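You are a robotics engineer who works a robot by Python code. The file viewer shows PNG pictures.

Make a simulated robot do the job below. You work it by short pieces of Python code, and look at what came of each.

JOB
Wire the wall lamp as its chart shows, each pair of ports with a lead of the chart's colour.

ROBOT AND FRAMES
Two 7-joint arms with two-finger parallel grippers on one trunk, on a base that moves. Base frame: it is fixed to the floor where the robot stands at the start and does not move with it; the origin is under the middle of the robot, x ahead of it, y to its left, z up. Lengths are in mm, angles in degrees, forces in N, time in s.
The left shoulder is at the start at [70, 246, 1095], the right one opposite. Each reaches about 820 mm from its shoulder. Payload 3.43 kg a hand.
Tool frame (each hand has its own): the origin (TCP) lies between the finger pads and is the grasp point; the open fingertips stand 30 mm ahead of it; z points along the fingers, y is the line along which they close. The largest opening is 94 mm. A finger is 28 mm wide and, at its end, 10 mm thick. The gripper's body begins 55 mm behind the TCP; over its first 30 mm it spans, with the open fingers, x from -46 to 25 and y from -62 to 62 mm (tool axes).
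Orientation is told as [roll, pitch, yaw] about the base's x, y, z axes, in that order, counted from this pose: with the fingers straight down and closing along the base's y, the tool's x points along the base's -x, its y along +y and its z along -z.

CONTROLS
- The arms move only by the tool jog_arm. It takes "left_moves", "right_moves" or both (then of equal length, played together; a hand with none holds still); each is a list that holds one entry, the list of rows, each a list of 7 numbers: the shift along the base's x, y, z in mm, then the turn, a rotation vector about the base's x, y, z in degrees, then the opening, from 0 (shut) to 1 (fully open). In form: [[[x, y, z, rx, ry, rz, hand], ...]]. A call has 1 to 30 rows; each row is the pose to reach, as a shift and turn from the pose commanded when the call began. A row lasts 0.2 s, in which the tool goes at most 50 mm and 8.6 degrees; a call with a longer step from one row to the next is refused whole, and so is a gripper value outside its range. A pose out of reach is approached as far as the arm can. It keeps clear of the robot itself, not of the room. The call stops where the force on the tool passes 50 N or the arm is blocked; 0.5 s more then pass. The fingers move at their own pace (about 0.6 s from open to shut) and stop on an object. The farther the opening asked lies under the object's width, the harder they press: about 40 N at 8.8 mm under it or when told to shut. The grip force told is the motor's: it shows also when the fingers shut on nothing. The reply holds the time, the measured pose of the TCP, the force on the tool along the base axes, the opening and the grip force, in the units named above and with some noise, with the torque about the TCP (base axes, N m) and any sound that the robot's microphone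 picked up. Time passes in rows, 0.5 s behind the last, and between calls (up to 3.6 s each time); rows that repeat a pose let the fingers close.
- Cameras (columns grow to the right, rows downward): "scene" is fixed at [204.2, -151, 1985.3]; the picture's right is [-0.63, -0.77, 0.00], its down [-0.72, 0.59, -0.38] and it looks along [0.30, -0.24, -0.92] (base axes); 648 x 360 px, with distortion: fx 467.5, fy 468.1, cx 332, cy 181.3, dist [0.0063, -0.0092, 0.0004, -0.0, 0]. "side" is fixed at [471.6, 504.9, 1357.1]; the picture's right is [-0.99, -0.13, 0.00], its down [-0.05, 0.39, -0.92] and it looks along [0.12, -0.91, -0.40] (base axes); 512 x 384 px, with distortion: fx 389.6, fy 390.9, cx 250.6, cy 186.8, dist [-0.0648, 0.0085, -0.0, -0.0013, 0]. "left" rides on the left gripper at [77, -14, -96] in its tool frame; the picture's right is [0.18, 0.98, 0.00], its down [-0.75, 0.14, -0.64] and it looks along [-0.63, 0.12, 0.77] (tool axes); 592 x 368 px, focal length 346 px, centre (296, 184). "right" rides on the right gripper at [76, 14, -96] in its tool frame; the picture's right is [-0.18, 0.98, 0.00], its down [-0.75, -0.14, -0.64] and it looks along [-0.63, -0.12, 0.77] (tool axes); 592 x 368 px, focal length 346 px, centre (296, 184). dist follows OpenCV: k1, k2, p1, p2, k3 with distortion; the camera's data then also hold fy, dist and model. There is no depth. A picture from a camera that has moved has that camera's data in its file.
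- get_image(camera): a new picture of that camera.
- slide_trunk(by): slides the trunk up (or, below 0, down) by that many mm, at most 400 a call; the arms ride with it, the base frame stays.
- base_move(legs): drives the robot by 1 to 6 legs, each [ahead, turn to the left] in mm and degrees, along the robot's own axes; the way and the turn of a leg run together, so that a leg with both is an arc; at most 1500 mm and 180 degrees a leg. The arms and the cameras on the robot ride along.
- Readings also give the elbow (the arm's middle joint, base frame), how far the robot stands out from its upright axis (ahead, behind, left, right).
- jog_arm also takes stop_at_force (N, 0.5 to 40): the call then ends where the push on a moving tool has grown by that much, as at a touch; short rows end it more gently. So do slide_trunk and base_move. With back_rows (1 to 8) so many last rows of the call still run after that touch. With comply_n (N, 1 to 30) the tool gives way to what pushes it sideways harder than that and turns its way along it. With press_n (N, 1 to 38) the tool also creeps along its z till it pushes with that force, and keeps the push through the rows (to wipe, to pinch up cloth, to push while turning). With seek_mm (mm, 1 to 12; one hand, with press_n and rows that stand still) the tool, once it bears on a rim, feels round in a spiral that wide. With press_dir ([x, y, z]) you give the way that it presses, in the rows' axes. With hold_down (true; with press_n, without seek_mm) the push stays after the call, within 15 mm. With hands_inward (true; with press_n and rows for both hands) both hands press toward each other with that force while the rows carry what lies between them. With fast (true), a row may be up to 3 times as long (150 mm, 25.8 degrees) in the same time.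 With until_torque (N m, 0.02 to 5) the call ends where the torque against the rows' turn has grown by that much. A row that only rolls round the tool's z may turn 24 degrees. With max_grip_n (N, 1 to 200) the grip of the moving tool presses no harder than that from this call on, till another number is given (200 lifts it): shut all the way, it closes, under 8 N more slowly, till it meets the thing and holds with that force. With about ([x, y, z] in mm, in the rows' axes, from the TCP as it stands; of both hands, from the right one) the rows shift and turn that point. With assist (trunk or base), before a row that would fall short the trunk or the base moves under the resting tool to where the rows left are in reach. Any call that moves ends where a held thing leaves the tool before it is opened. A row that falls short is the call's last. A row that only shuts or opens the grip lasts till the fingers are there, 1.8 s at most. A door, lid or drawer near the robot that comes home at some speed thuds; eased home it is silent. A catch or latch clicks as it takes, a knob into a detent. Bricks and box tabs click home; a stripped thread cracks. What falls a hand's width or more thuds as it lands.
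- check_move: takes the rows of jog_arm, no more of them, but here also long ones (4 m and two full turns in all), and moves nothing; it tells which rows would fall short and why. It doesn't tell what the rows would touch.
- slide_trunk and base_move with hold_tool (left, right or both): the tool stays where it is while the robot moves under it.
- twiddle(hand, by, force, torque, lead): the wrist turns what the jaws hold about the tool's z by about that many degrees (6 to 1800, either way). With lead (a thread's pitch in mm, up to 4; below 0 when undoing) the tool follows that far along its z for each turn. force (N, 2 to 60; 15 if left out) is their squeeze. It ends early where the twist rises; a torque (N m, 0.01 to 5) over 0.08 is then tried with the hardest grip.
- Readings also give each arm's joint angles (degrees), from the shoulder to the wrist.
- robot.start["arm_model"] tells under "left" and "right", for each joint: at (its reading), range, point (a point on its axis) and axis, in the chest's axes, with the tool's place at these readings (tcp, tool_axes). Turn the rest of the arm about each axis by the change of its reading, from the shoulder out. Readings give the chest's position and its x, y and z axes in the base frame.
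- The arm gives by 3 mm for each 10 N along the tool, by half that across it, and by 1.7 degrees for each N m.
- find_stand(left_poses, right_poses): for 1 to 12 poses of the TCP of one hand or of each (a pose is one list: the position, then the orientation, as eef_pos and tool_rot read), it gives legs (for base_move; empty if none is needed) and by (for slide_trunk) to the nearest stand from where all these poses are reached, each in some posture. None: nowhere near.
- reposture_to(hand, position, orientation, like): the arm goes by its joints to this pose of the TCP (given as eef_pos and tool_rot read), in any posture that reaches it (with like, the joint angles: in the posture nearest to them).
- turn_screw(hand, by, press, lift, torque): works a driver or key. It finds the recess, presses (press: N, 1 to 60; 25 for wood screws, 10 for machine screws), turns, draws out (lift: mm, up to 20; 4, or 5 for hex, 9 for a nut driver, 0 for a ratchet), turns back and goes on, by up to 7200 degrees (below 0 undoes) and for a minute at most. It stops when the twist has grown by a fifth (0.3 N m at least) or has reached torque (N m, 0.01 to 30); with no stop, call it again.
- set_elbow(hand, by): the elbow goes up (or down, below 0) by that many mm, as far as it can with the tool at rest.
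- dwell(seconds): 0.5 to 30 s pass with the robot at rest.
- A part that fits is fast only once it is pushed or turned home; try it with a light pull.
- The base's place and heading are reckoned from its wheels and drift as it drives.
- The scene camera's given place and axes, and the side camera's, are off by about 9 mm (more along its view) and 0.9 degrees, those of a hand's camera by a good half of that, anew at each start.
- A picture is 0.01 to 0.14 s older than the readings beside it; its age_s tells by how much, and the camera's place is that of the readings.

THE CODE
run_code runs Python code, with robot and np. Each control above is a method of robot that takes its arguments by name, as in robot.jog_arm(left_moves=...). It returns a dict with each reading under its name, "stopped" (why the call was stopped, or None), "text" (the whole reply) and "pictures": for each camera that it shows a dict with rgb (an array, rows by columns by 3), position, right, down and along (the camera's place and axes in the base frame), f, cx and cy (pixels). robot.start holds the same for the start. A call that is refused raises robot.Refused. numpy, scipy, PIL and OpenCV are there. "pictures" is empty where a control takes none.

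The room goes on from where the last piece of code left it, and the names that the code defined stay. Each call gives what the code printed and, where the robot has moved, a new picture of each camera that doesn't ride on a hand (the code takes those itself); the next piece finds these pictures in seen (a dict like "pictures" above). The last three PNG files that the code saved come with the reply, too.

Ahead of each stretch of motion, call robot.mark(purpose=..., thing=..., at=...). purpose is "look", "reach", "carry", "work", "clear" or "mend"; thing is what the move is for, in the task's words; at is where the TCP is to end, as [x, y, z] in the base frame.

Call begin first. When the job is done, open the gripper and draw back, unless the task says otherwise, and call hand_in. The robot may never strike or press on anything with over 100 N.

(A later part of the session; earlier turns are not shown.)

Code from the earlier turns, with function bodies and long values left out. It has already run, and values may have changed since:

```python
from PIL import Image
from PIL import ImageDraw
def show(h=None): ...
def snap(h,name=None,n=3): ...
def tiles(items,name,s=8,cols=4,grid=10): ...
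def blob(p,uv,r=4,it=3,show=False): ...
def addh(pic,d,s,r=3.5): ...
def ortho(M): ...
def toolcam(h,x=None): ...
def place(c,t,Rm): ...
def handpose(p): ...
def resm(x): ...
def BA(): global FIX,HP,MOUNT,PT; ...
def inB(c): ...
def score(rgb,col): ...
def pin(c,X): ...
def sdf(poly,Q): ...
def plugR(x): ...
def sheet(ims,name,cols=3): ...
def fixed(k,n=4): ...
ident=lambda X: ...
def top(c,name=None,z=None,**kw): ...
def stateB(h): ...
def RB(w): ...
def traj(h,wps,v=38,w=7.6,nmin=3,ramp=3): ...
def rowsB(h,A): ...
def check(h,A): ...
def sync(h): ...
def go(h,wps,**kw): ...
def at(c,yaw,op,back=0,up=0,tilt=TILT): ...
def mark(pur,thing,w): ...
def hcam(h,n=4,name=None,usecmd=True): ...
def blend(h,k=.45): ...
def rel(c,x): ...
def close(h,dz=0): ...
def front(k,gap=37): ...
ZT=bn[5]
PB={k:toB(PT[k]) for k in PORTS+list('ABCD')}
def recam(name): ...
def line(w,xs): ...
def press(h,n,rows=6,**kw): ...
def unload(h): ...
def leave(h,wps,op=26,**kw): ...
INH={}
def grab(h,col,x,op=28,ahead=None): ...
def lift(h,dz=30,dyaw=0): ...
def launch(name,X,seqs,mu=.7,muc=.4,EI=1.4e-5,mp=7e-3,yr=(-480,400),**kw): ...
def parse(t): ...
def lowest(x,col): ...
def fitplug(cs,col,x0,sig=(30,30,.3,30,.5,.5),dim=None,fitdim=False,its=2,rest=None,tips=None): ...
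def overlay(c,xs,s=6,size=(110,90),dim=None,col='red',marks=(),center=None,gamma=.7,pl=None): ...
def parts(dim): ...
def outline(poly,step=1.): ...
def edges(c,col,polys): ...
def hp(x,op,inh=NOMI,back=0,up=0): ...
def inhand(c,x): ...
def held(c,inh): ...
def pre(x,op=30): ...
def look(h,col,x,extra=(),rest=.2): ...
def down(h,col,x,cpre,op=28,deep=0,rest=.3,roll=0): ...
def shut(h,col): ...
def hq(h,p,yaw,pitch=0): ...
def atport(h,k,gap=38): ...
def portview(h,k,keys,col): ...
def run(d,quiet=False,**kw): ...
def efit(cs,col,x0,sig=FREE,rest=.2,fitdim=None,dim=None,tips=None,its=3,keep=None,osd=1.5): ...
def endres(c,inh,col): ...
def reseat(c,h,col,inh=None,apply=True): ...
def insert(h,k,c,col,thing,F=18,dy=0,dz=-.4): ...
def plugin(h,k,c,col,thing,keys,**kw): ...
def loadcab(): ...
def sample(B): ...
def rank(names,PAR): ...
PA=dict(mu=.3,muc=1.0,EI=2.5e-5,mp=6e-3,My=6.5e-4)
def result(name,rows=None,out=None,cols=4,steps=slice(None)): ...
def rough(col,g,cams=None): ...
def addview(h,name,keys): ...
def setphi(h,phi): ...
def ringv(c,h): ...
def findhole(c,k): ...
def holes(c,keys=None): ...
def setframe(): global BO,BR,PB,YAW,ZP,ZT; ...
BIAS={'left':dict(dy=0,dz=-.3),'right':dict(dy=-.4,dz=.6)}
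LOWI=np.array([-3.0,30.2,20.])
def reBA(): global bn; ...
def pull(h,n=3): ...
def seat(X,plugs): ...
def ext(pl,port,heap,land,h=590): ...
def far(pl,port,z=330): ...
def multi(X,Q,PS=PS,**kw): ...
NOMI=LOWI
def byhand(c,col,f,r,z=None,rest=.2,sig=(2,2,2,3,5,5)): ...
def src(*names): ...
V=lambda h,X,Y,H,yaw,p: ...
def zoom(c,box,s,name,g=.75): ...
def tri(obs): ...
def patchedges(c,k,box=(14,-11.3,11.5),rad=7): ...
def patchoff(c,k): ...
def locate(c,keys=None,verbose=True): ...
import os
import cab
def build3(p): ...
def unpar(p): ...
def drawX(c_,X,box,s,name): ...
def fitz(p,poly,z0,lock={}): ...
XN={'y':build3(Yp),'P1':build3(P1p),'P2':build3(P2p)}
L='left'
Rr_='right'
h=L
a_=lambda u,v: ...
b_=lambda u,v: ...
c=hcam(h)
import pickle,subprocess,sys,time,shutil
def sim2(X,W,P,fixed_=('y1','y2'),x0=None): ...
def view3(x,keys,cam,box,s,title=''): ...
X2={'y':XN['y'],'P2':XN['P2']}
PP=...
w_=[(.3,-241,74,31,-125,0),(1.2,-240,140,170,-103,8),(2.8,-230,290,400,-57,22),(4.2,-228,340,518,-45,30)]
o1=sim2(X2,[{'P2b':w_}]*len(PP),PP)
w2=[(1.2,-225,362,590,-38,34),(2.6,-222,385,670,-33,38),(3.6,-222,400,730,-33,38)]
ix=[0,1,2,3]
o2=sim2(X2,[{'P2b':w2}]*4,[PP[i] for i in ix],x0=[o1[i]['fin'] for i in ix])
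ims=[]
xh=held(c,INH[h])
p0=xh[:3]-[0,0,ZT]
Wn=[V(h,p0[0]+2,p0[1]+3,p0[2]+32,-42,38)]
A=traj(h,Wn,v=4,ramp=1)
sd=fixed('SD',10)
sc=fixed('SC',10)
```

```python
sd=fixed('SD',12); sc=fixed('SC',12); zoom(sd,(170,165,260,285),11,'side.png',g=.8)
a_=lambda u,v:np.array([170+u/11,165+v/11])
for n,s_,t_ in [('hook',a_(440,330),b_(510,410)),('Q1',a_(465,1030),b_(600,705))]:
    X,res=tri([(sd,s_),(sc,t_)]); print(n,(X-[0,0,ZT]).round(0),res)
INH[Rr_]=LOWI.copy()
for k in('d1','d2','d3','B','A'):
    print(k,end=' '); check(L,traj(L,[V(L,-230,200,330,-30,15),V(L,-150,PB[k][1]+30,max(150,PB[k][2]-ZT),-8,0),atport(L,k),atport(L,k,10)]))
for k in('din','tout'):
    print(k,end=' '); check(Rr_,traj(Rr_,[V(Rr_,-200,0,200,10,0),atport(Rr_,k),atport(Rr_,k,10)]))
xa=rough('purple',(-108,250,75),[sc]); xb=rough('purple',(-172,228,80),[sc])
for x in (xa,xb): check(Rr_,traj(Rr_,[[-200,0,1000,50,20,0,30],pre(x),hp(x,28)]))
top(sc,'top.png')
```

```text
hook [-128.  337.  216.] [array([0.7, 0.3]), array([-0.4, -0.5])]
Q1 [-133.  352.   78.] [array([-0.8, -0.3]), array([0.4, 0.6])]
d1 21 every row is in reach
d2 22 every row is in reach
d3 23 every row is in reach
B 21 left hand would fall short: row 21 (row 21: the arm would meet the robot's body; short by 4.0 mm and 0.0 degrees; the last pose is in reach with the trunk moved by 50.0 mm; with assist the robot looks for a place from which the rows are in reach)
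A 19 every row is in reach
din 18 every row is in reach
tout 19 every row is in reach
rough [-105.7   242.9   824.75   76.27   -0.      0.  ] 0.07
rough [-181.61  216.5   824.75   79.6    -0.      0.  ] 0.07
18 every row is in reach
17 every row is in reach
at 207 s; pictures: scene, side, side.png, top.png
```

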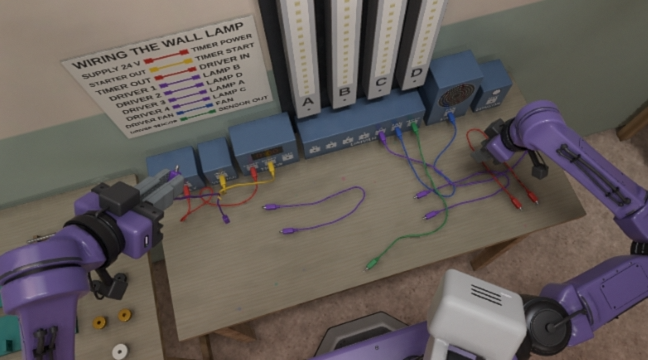

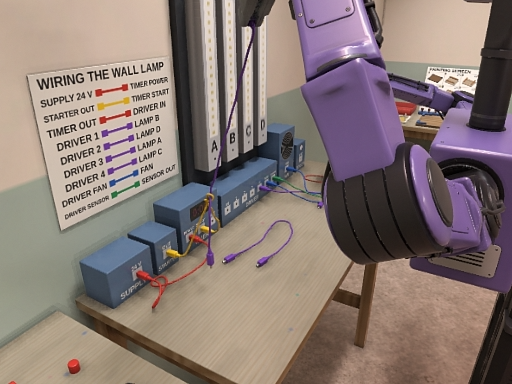

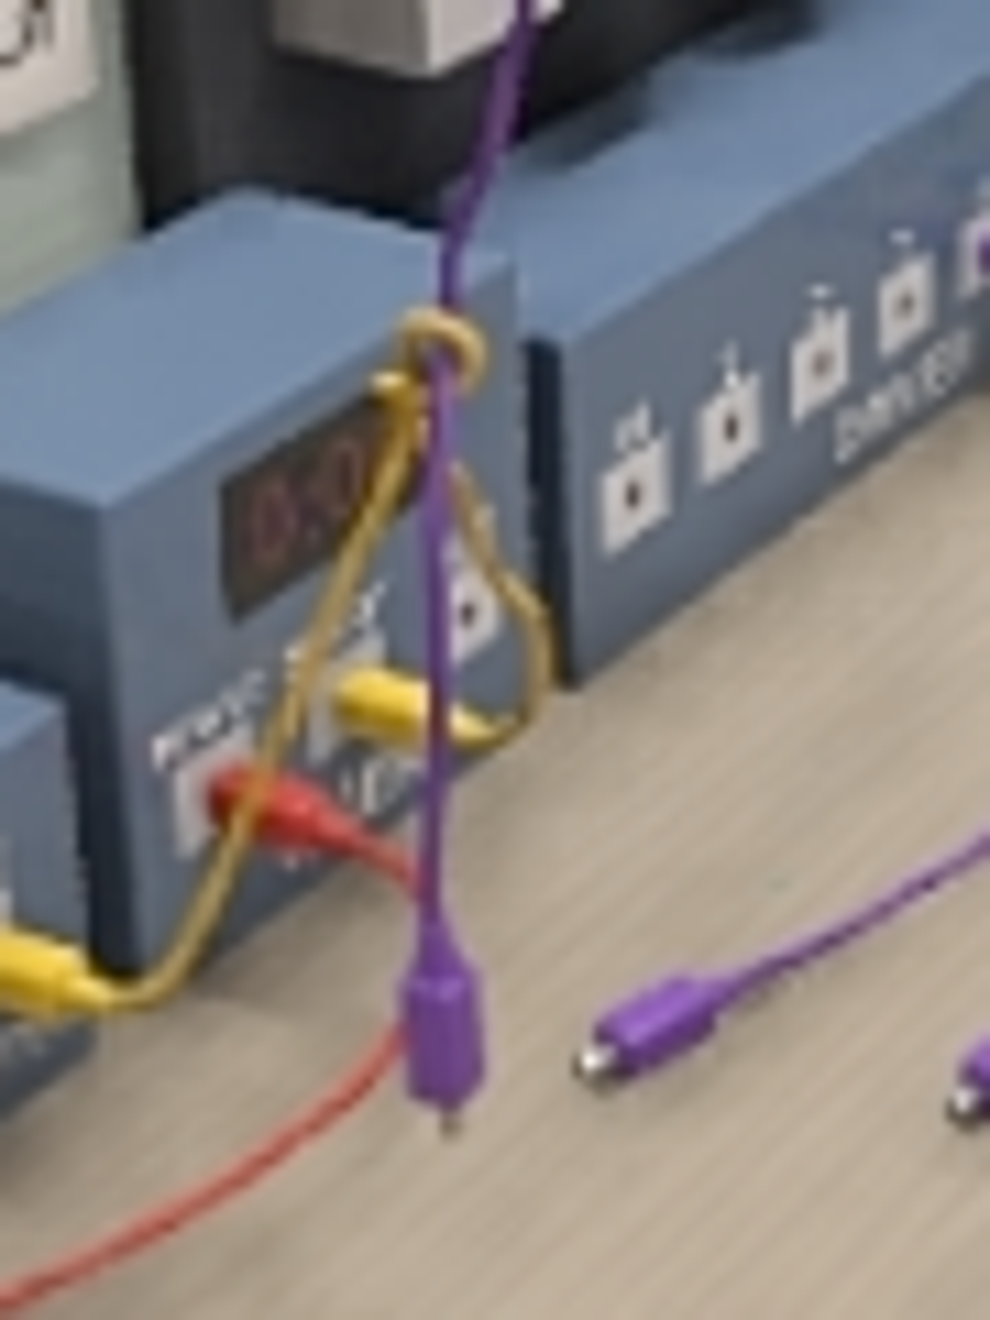

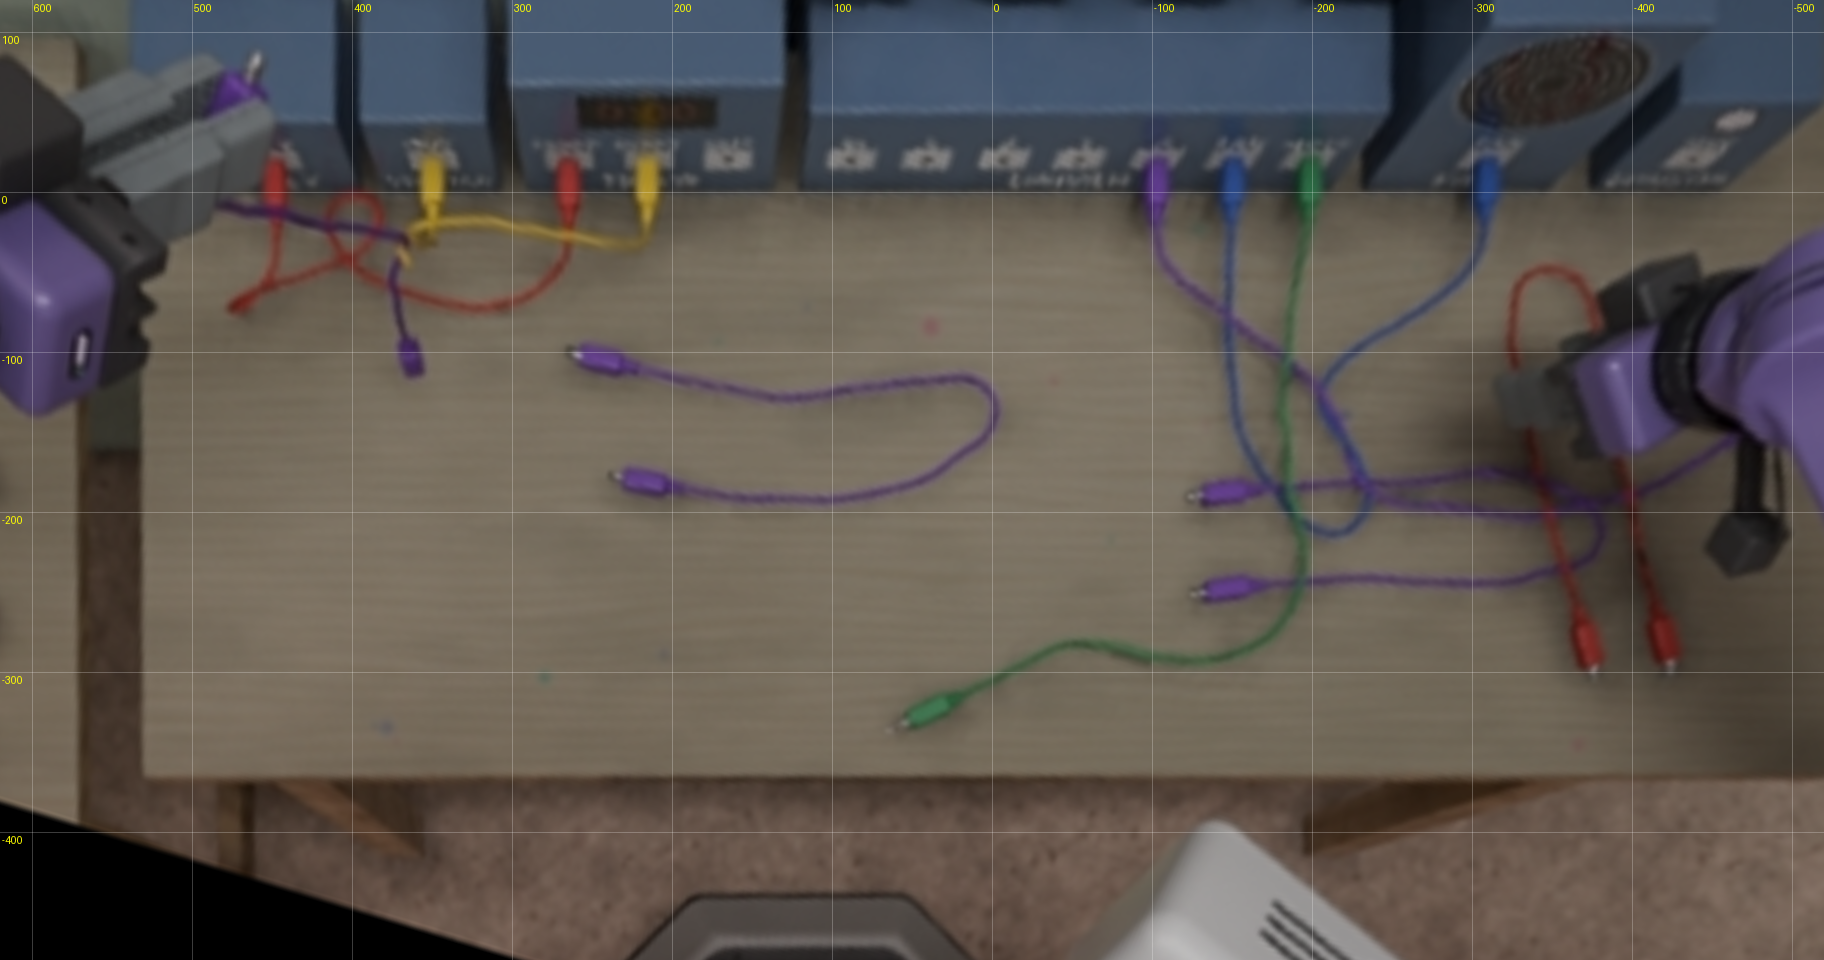

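```python
def top2(x,keys,yr=(-300,400),s=.7,title='',extra=()):
    im=Image.new('RGB',(int((yr[1]-yr[0])*s),int(430*s)),(235,228,210)); D=ImageDraw.Draw(im); f=lambda p:((yr[1]-p[1])*s,(45-p[0])*s)
    for g_ in range(-500,600,100): D.line([f((45,g_)),f((-385,g_))],fill=(215,205,185)); D.text(f((-374,g_)),str(g_),fill=0)
    for g_ in(-100,-200,-300): D.line([f((g_,999)),f((g_,-999))],fill=(215,205,185))
    D.line([f((0,999)),f((0,-999))],fill=(90,120,160)); D.line([f((-372,999)),f((-372,-999))],fill=(120,80,40))
    for e in extra: D.line([f(p) for p in e],fill=(120,120,120),width=2)
    seg=[((xx[i,2]+xx[i+1,2]),n,i) for n,xx in enumerate(x) for i in range(len(xx)-1)]
    for _,n,i in sorted(seg):
        je=min(i,len(x[n])-2-i); D.line([f(x[n][i]),f(x[n][i+1])],fill=cab.COL[keys[n]] if je else(60,60,60),width=max(2,int(round((12.4 if je==1 else 5.4 if je==0 else 7 if je==2 else 4)*s))))
    D.text((2,2),title,fill=0); return im
GRN=[(-335,65),(-322,42),(-305,0),(-283,-50),(-288,-95),(-292,-135),(-275,-175),(-240,-192),(-190,-183),(-130,-180),(-38,-184)]
hang=build3([(-205,-95,620),(-219,-82,606),(-235,-66,570),(-238,-62,500),(-232,-60,400),(-232,-58,300),(-226,-45,215),(-225,-40,170),(-225,-38,140)])
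PC=[dict(mu=mu,muc=1.1,EI=e,mp=mp,My=My) for mu,e,mp,My in[(.3,2.5e-5,6e-3,6.5e-4),(.4,5e-5,5e-3,5e-4),(.4,5e-5,6e-3,1e-3),(.4,1e-4,6e-3,1e-3),(.6,5e-5,6e-3,1.5e-3),(.6,1e-4,6e-3,2e-3),(.3,2.5e-5,6e-3,1.2e-3),(.6,2.5e-5,6e-3,.7e-3)]]
wg=[(.6,-205,-95,620,-42,36),(1.8,-255,-25,545,-38,32),(2.3,-262,-45,480,-33,26),(3.1,-250,-90,380,-24,15),(4.3,-168,-132,250,-12,6),(5.5,-80,-178,130,-3,0),(6.5,-38,-184,45,0,0),(6.8,-14,-184,45,0,0)]
o3=sim2({'g':hang},[{'g1':wg}]*len(PC),PC,fixed_=['g1'])
sheet([top2(o['x'][-1],['g'],yr=(-350,200),title=str(list(p.values())),extra=[GRN]) for o,p in zip(o3,PC)],'s.png',4)
```

```text
len 451
12
at 207 s; pictures: s.png
```

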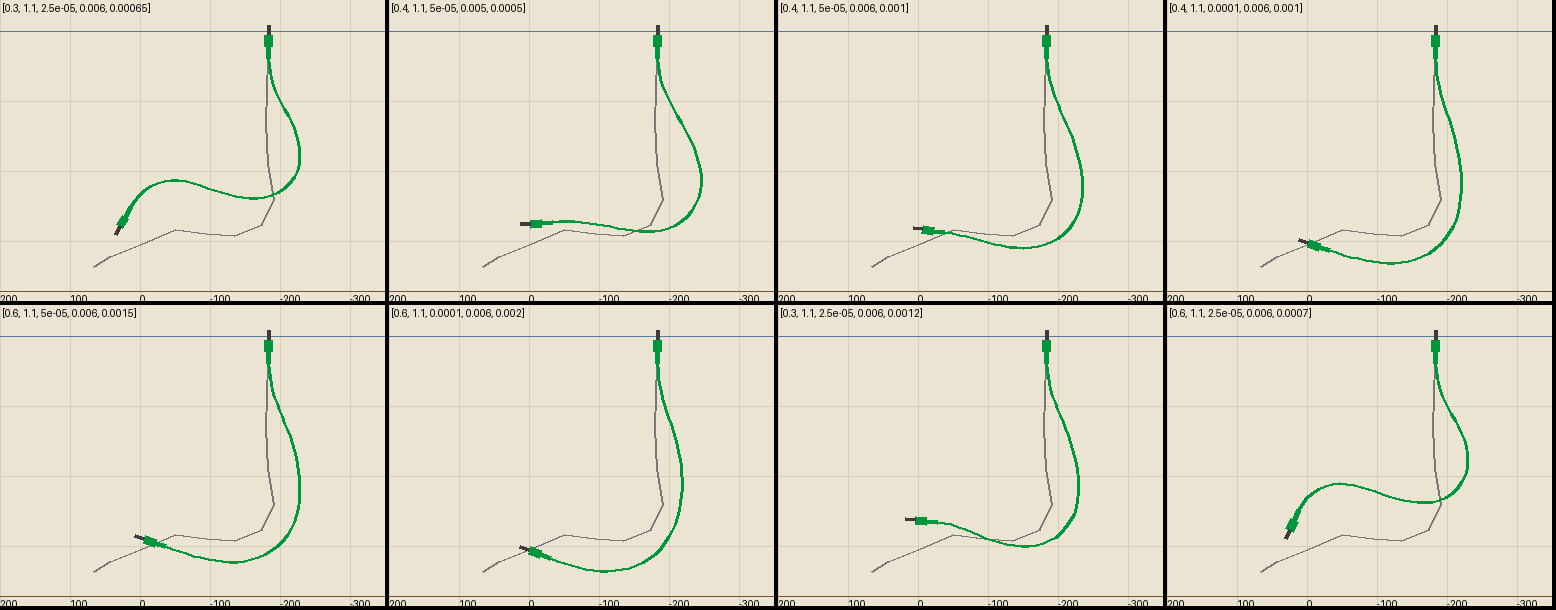

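```python
XP={'P1':build3([(-106,243,6.3),(-112,219,6),(-122,180,2),(-129,130,2),(-124,80,2),(-117,20,2),(-124,2,2),(-140,-3,2),(-160,8,2),(-180,42,2),(-191,90,2),(-192,140,2),(-186,192,6),(-182,216,6.3)])}
def timed(vs,p0,v=140):
    out=[];t=0;p=np.array(p0,float)
    for q in vs: t+=max(np.linalg.norm(np.array(q[:3])-p)/v,.3); out.append((t,*q)); p=np.array(q[:3],float)
    return out
endp=lambda k:[(-38,PB[k][1],45,0,0),(-14,PB[k][1],45,0,0)]
st=[(-182,216,32,80,0)]
Vs=[st+[(-205,200,150,70,10),(-235,205,350,55,22),(-250,215,515,40,30),(-225,140,440,25,22),(-175,30,335,10,12),(-135,-35,230,5,5),(-85,10,120,2,0)]+endp('d1'),
    st+[(-205,205,150,70,10),(-235,225,350,50,22),(-250,245,515,25,30),(-235,170,440,10,22),(-190,80,335,0,12),(-135,30,220,0,5),(-80,38,115,0,0)]+endp('d1'),
    st+[(-205,205,150,70,10),(-235,215,350,45,22),(-245,225,515,10,30),(-205,150,440,-10,22),(-150,60,335,-10,12),(-110,20,220,-5,5),(-70,38,115,0,0)]+endp('d1')]
P4_=[PC[i] for i in(1,2,4,6)]
o3=sim2(XP,[{'P1b':timed(v_,(-182,216,6))} for v_ in Vs for p in P4_],[p for v_ in Vs for p in P4_],fixed_=[])
sheet([top2(o['x'][-1],['P1'],yr=(-200,350),extra=[GRN]) for o in o3],'s.png',4)
```

```text
len 455
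16
at 207 s; pictures: s.png
```

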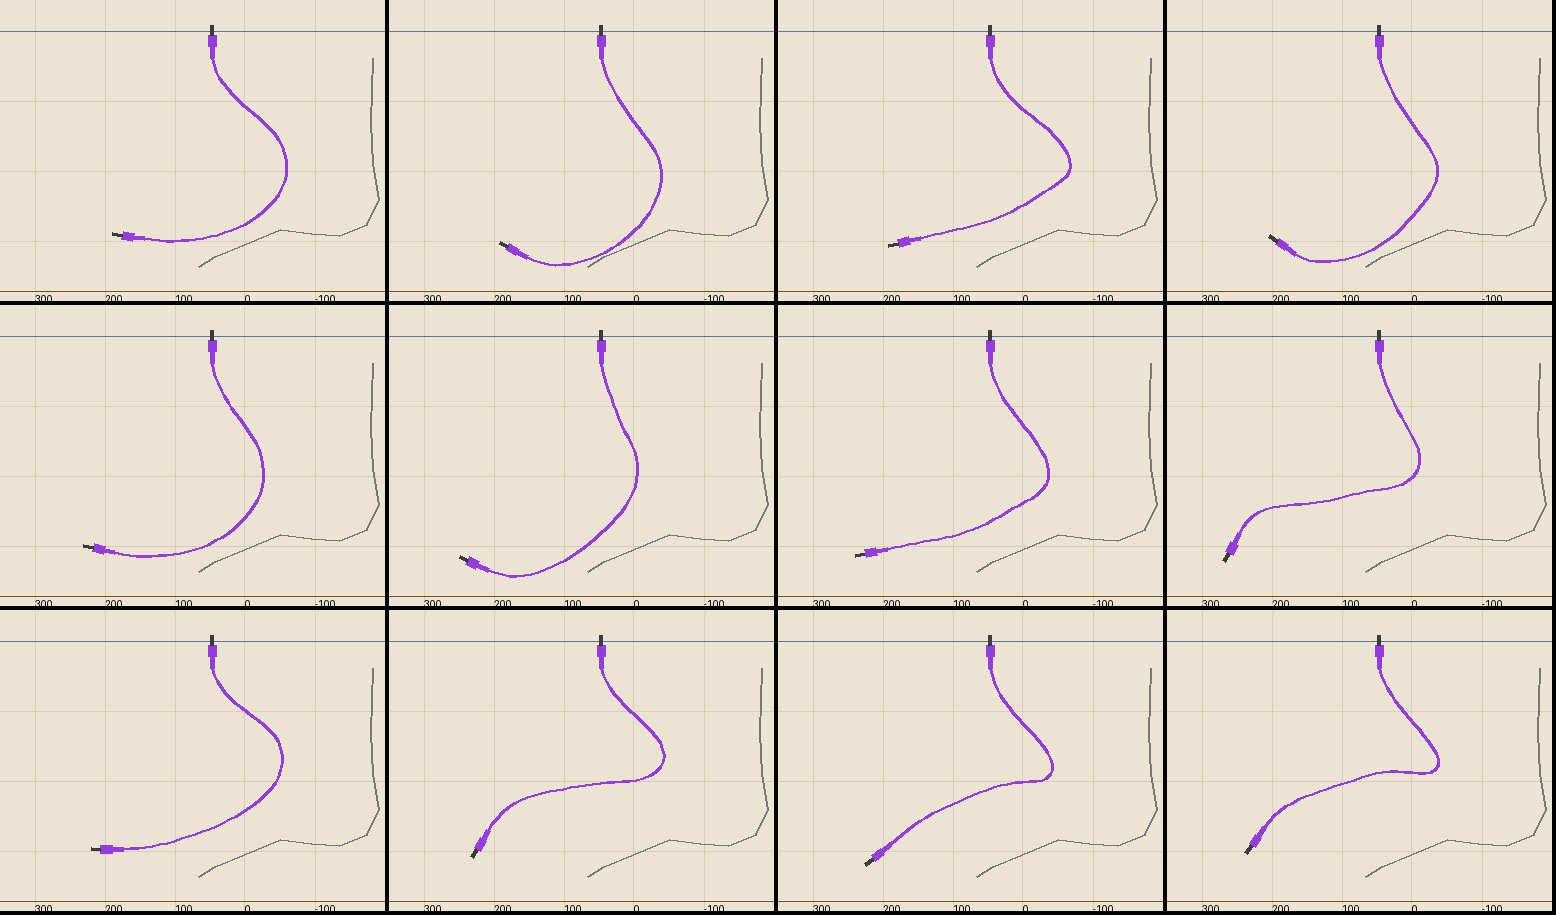

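```python
h=Rr_; wL=V(L,-222,388,508,-42,33); AL=traj(L,[wL],v=12)
w=pre(xb); AR=traj(h,[[-195,20,990,62,20,0,30],w])
n=max(len(AL),len(AR)); pad=lambda A,n:np.r_[A,np.repeat(A[-1:],n-len(A),0)]
print(robot.check_move(left_moves=[rowsB(L,pad(AL,n))],right_moves=[rowsB(h,pad(AR,n))])['text'])
V3=[(-200,205,150,70,10),(-228,215,350,45,22),(-236,225,515,12,30),(-198,150,440,-8,22),(-148,60,335,-10,12),(-110,20,220,-5,5),(-70,38,115,0,0)]
A=traj(h,[[-195,20,990,62,20,0,30],w,hp(xb,0)]+[V(h,*q) for q in V3]+[atport(h,'d1')]); ii=np.linspace(0,len(A)-1,30).astype(int)
t=robot.check_move(left_moves=[rowsB(L,pad(AL[-1:],30))],right_moves=[rowsB(h,A[ii])])['text']; print(t)
if 'short' not in t:
    mark('reach','purple lead',w); r=run({L:AL,h:AR}); blend(L); blend(h)
    cpre,x=look(h,'purple',xb)
```

```text
every row is in reach
every row is in reach
left err [-1.4  0.5 -0.2] [-0.2  0.  -0.2]
left B [-242.1  405.4 1344.9] rpyB [ -0.3 -50.9 -42. ] F(B) [ 0.5 -0.4 -0.3] open 11.7 grip 39.7 q [153, 75, 86, 95, -17, -113, 34]
t 210.8 stopped None
right err [0.5 1.5 1.7] [-0.3 -0.1 -0.1]
right B [-185.2  195.9  908.8] rpyB [ -0.2 -19.7  79.6] F(B) [ 0.3  0.9 -0.3] open 29.8 grip 0.0 q [89, 11, 90, 92, -68, -83, 26]
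t 210.8 stopped None
plug [-182.16  218.03  824.86   79.97   -0.8     0.78] rms 0.22 sd [0.1  0.28 0.36 0.32 1.69 1.52] n [125, 25]
at 211 s; pictures: scene, side, right.png, t.png
```

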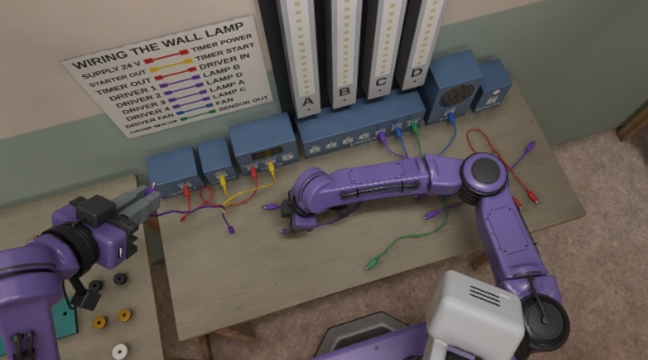

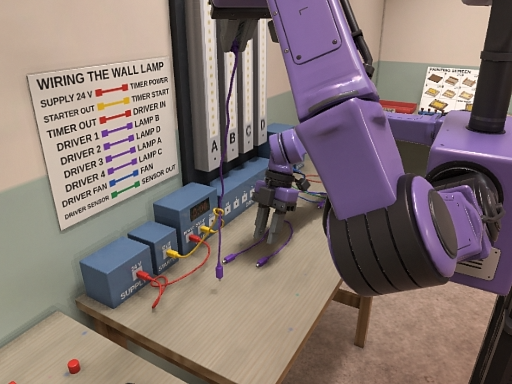

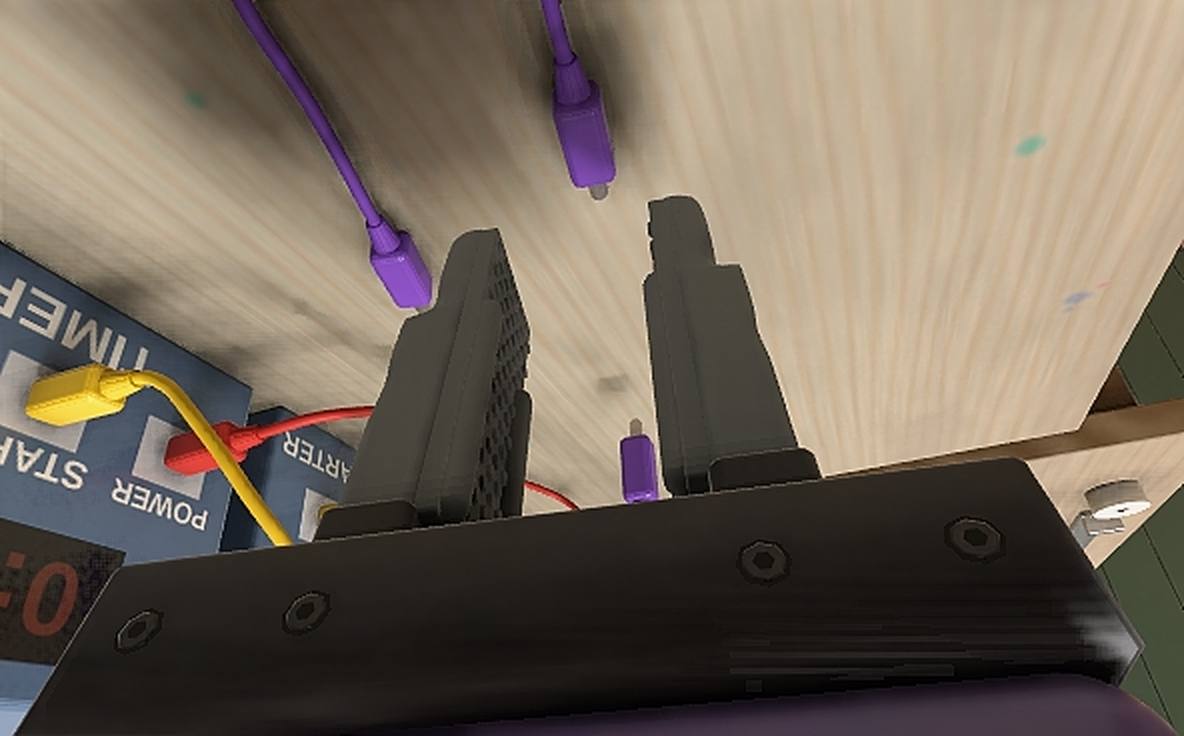

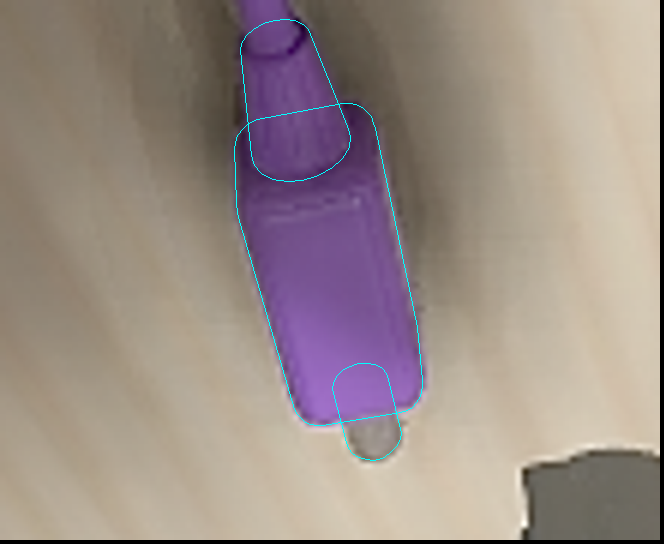

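```python
def grab(h,col,x,cpre,op=26):
    x=x.copy(); x[5]=0; c,x2=down(h,col,x,cpre,op=op); ih,dy,da=inhand(c,x2)
    if abs(ih[0]-NOMI[0])<2 and abs(ih[1]-NOMI[1])<2 and abs(dy)<3.5: ok=shut(h,col)
    else: sheet([down.im],'g.png'); ok=False
    print('held' if ok else 'NOT held'); return c,x2,ok
c,x2,ok=grab(h,'purple',x,cpre)
sd=fixed('SD',12); zoom(sd,(185,180,245,290),12,'side.png',g=.8)
```

```text
plug [-182.4   218.17  824.76   79.89    0.45   -1.28] rms 0.37 sd [0.12 0.38 0.29 0.19 0.71 0.97] offs [-0.58 -0.09] | in hand [-2.47 30.35 18.8 ] side 0.9 skew 0.0 F [0.1, 1.1, 1.0] None
opening 11.9 40.3
held
at 213 s; pictures: scene, side, g.png, side.png
```

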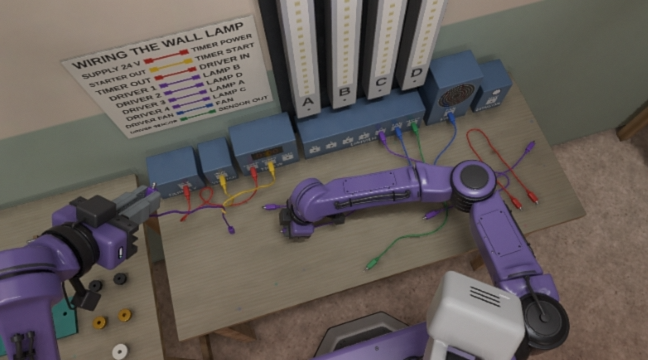

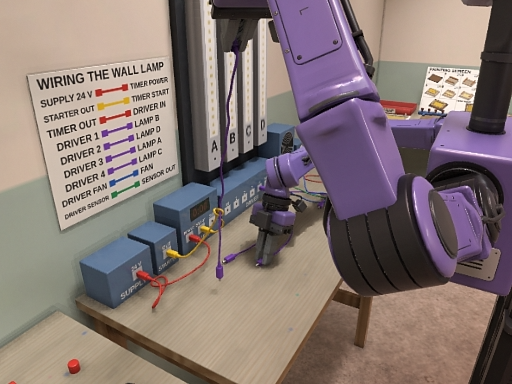

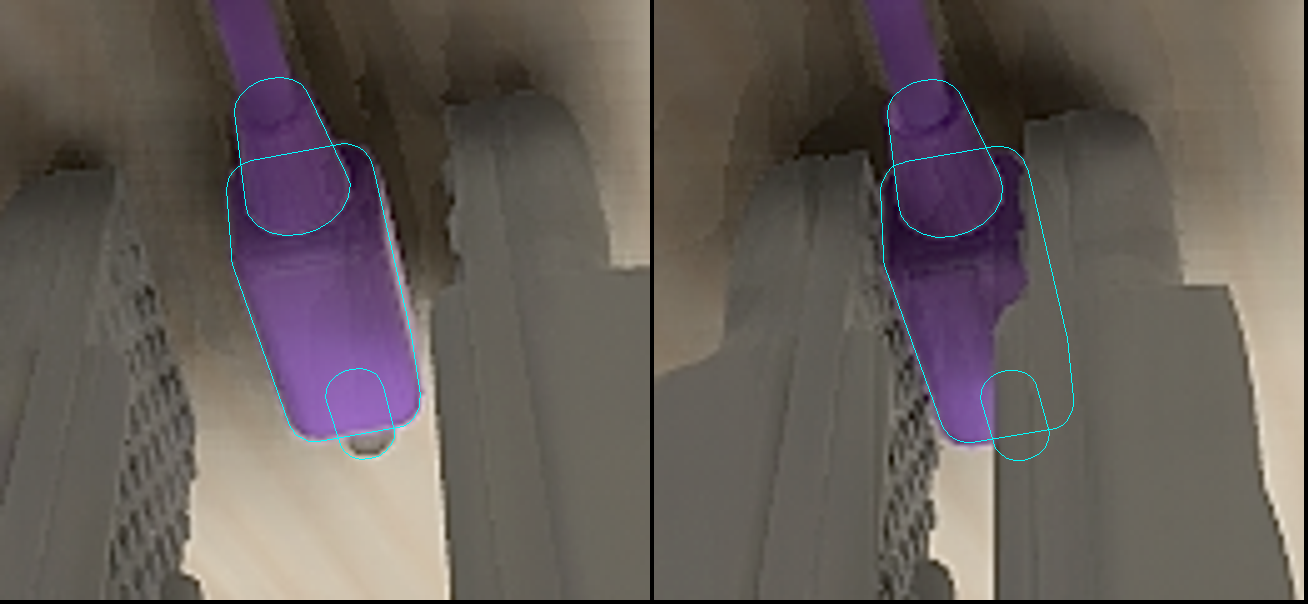

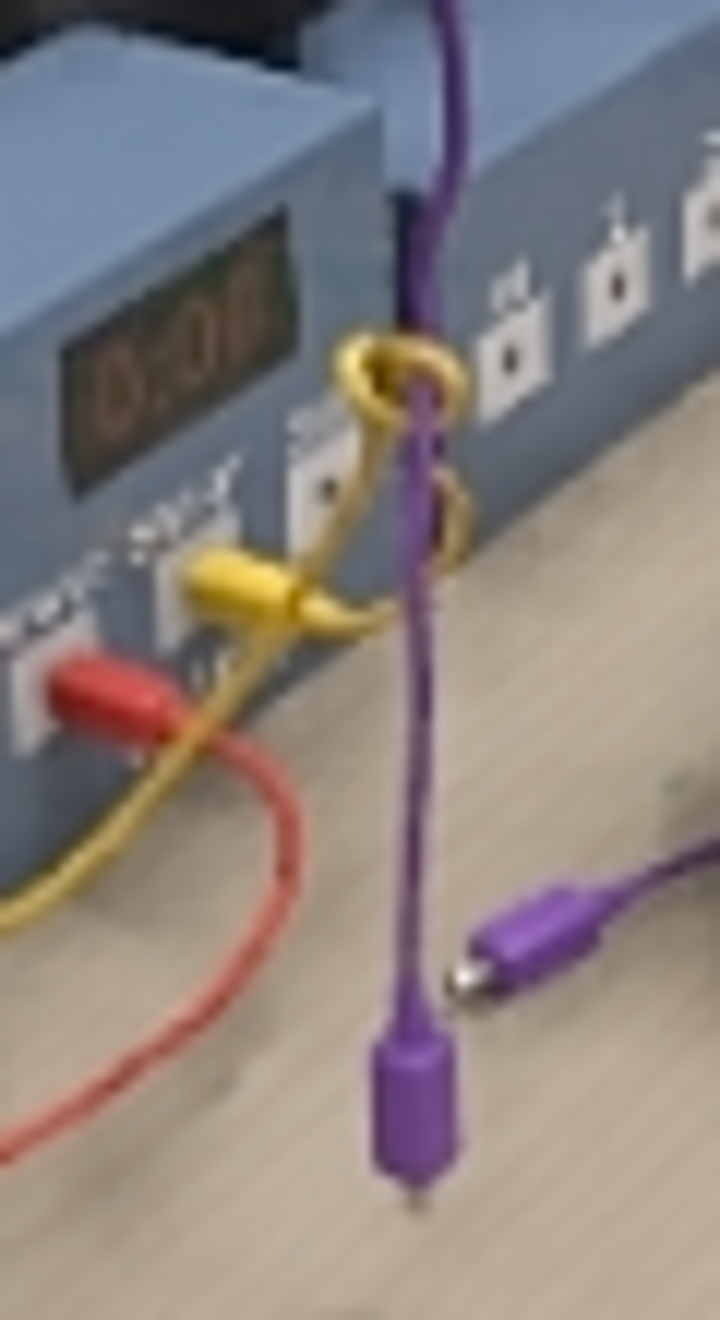

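```python
W=[lift(h,25)]+[V(h,*q) for q in V3]+[atport(h,'d1')]; A=traj(h,W,v=29); print(len(A))
mark('carry','purple lead',W[-1]); r=run({h:A}); blend(h)
c=hcam(h); reseat(c,h,'purple'); c,d=portview(h,'d1',None,'purple')
sc=fixed('SC',4); top(sc,'top.png')
```

```text
41
right err [ 1.6 -0.5  1.1] [ 0.1 -0.2 -0.1]
right B [-254.8  213.6 1346.6] rpyB [  0.1 -48.3   6.7] F(B) [-0.9  0.7  0.5] open 11.6 grip 39.4 q [154, -6, 93, 67, -38, -113, 106]
t 218.1 stopped None
right err [ 0.8 -3.4 -1.5] [-0.2 -0.1 -0.2]
right B [-49.3  42.8 889.7] rpyB [ -0.2 -18.9  -0.1] F(B) [ 0.3 -0.7 -0.6] open 11.6 grip 40.2 q [102, 18, 71, 85, -72, -81, 92]
t 222.8 stopped None
end residuals [ 0.04 -1.01] (9, 5) -> [-2.69 30.22 20.18]
tcp by ['tout', 'din', 'd3'] 15 edges [-50.05  44.21 889.58] shift [-0.52  0.95 -0.25] res [-0.3 -0.   0.3 -0.   0.1  0.  -0.   0.  -0.1 -0.1 -0.3  0.  -0.1 -0.1  0.1  0.1 -0.  -0.   0.1  0.2 -0.1]
plug [-37.7   44.1  861.87  -0.17  -1.23  -0.15] tip-hole [-14.7   -2.09  -1.91]
at 223 s; pictures: scene, side, right.png, t.png, top.png
```

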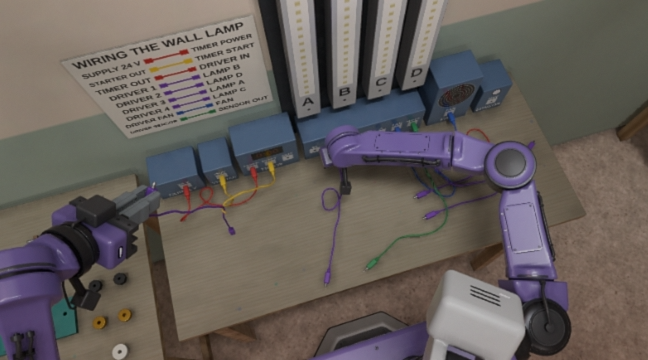

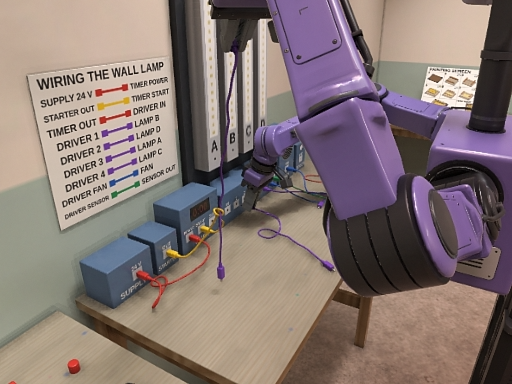

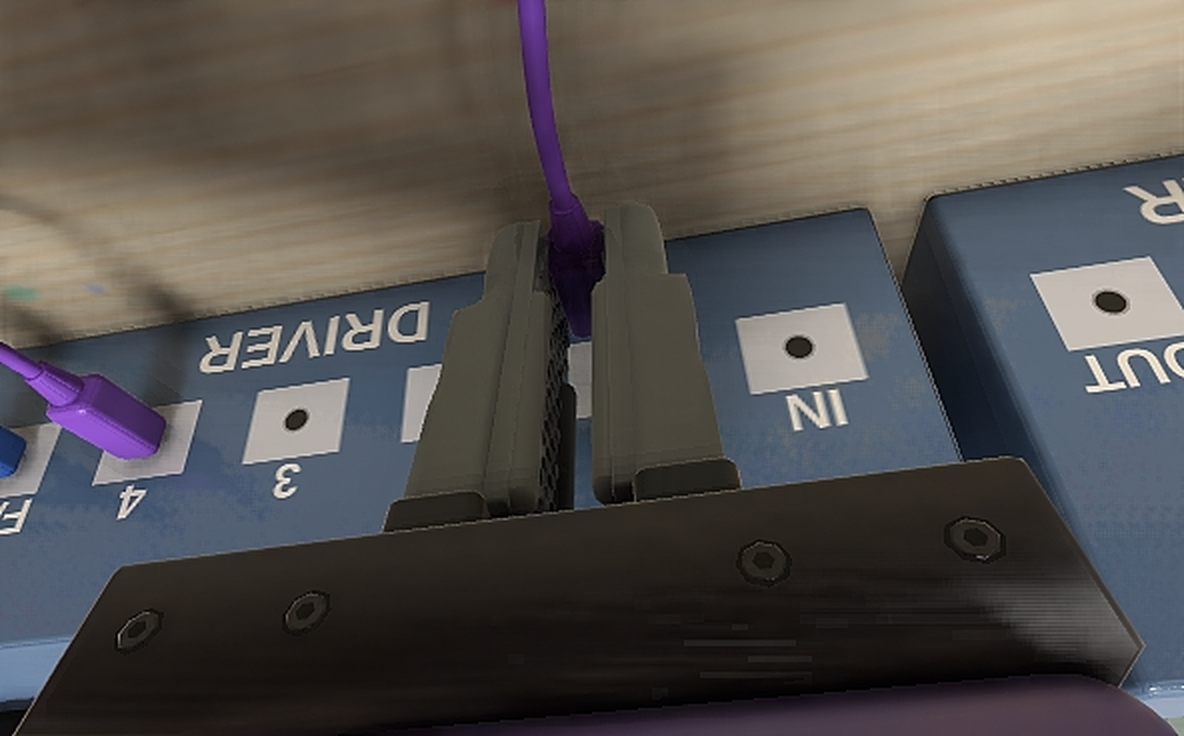

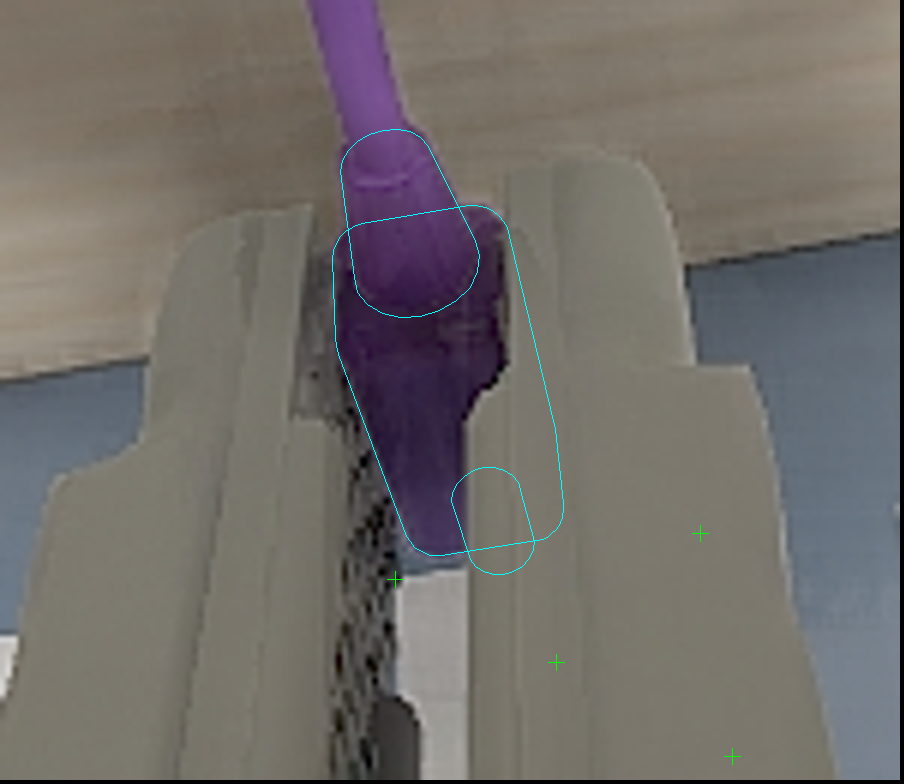

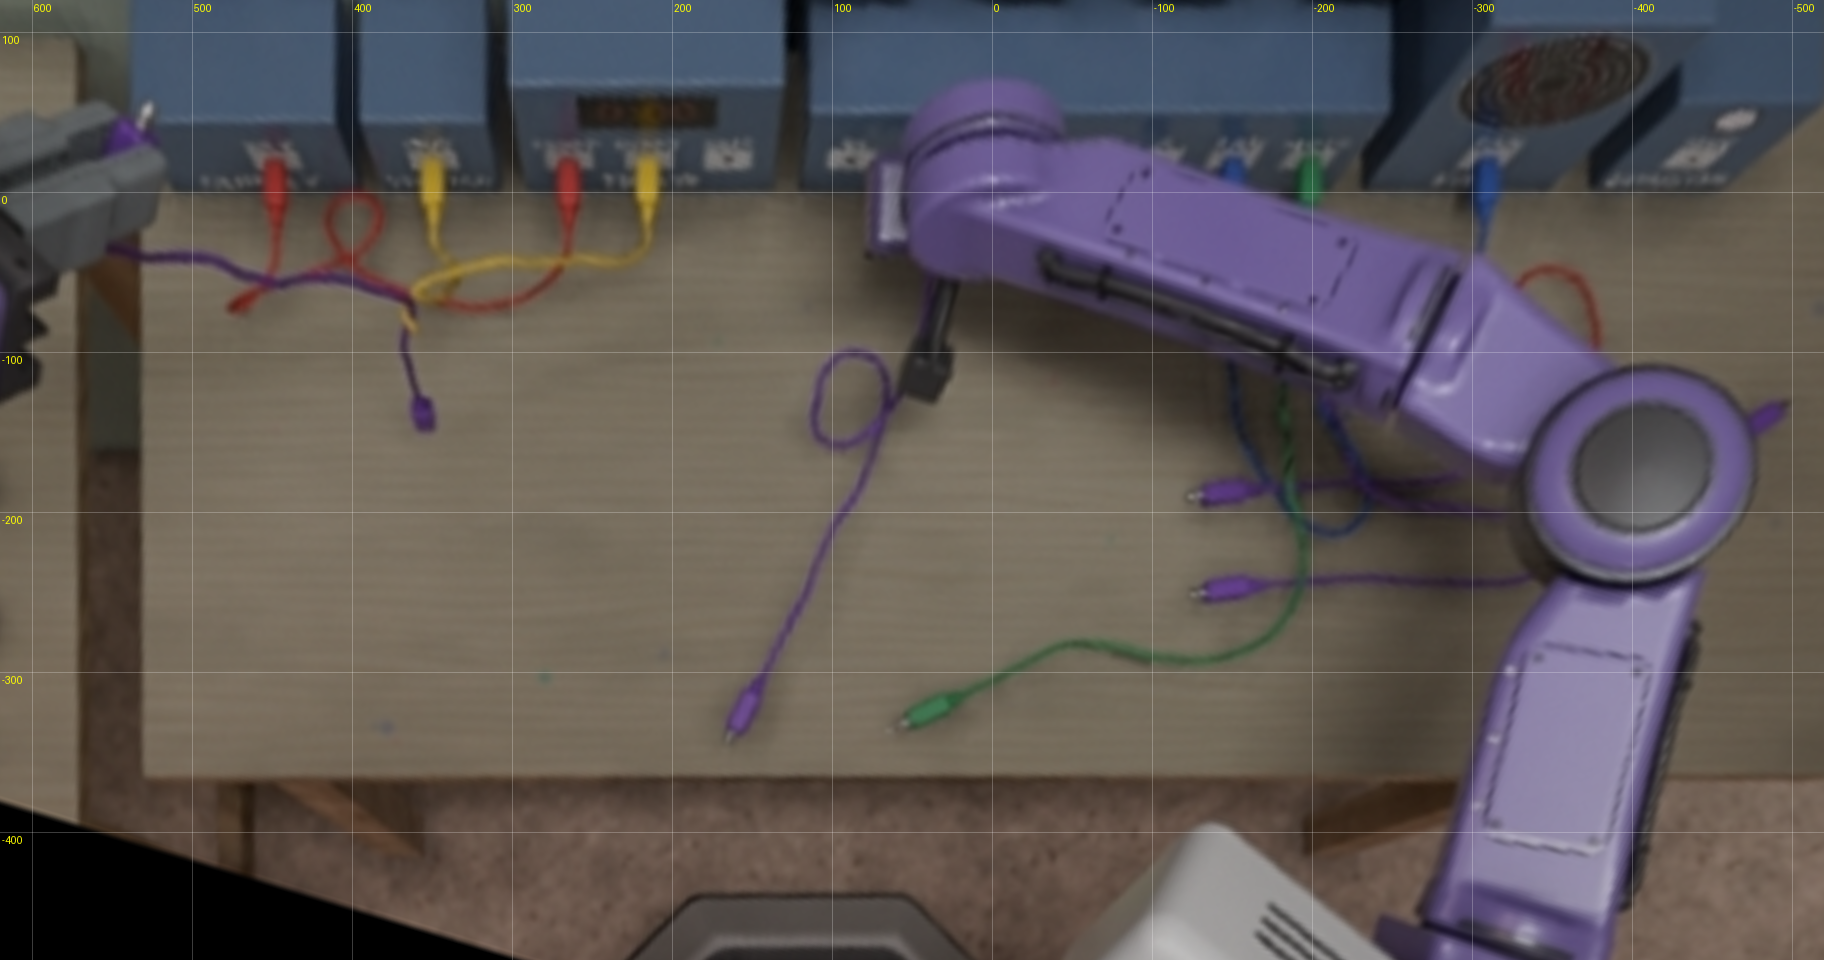

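```python
setphi(h,19.6); c,d=portview(h,'d1',None,'purple')
c2=plugin(h,'d1',c,'purple','purple lead',None,**BIAS[h])
```

```text
[-2.69 30.36 19.6 ]
tcp by ['tout', 'din', 'd3'] 15 edges [-50.05  44.21 889.58] shift [-0.52  0.95 -0.25] res [-0.3 -0.   0.3 -0.   0.1  0.  -0.   0.  -0.1 -0.1 -0.3  0.  -0.1 -0.1  0.1  0.1 -0.  -0.   0.1  0.2 -0.1]
plug [-37.65  44.1  861.74  -0.17  -0.66  -0.15] tip-hole [-14.65  -2.09  -1.82]
right err [-8.8 -0.9 -1.4] [-0.3  1.2 -0.4]
right B [-25.3  45.4 890.9] rpyB [ -0.3 -18.3  -0.2] F(B) [-6.4 -3.4 -0.2] open 11.6 grip 40.2 q [101, 15, 71, 76, -69, -81, 87]
t 226.4 stopped stopped in row 14 (right hand): the force on the tool changed by as much as was asked; the commanded pose now lies on the row's line, as far along as the tool got
['heard: snap', "stopped in row 14 (right hand): the force on the tool changed by as much as was asked; the commanded pose now lies on the row's line, as far along as the tool got"]
expected seat [-27.3  45.9 891.3]
tcp by ['tout', 'din', 'd2', 'd3'] 13 edges [-26.    46.49 891.4 ] shift [-0.76  0.44  0.54] res [-0.3 -0.   0.4 -0.1  0.2  0.   0.1  0.1 -0.   0.  -0.1 -0.1 -0.1  0.1  0.1  0.2 -0.1 -0.   0.2  0.3 -0.1]
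pull force [ 2.  -2.9 -1.3] X [-26.2  44.4 890.4]
tcp by ['tout', 'din', 'd2', 'd3'] 13 edges [-26.65  46.28 890.79] shift [-0.2   1.18  0.44] res [-0.4 -0.   0.5 -0.1  0.3  0.1  0.1  0.1 -0.   0.1  0.1 -0.1 -0.1 -0.   0.1  0.1 -0.1 -0.   0.2  0.5 -0.2]
at 227 s; pictures: scene, side, t.png, right.png
```

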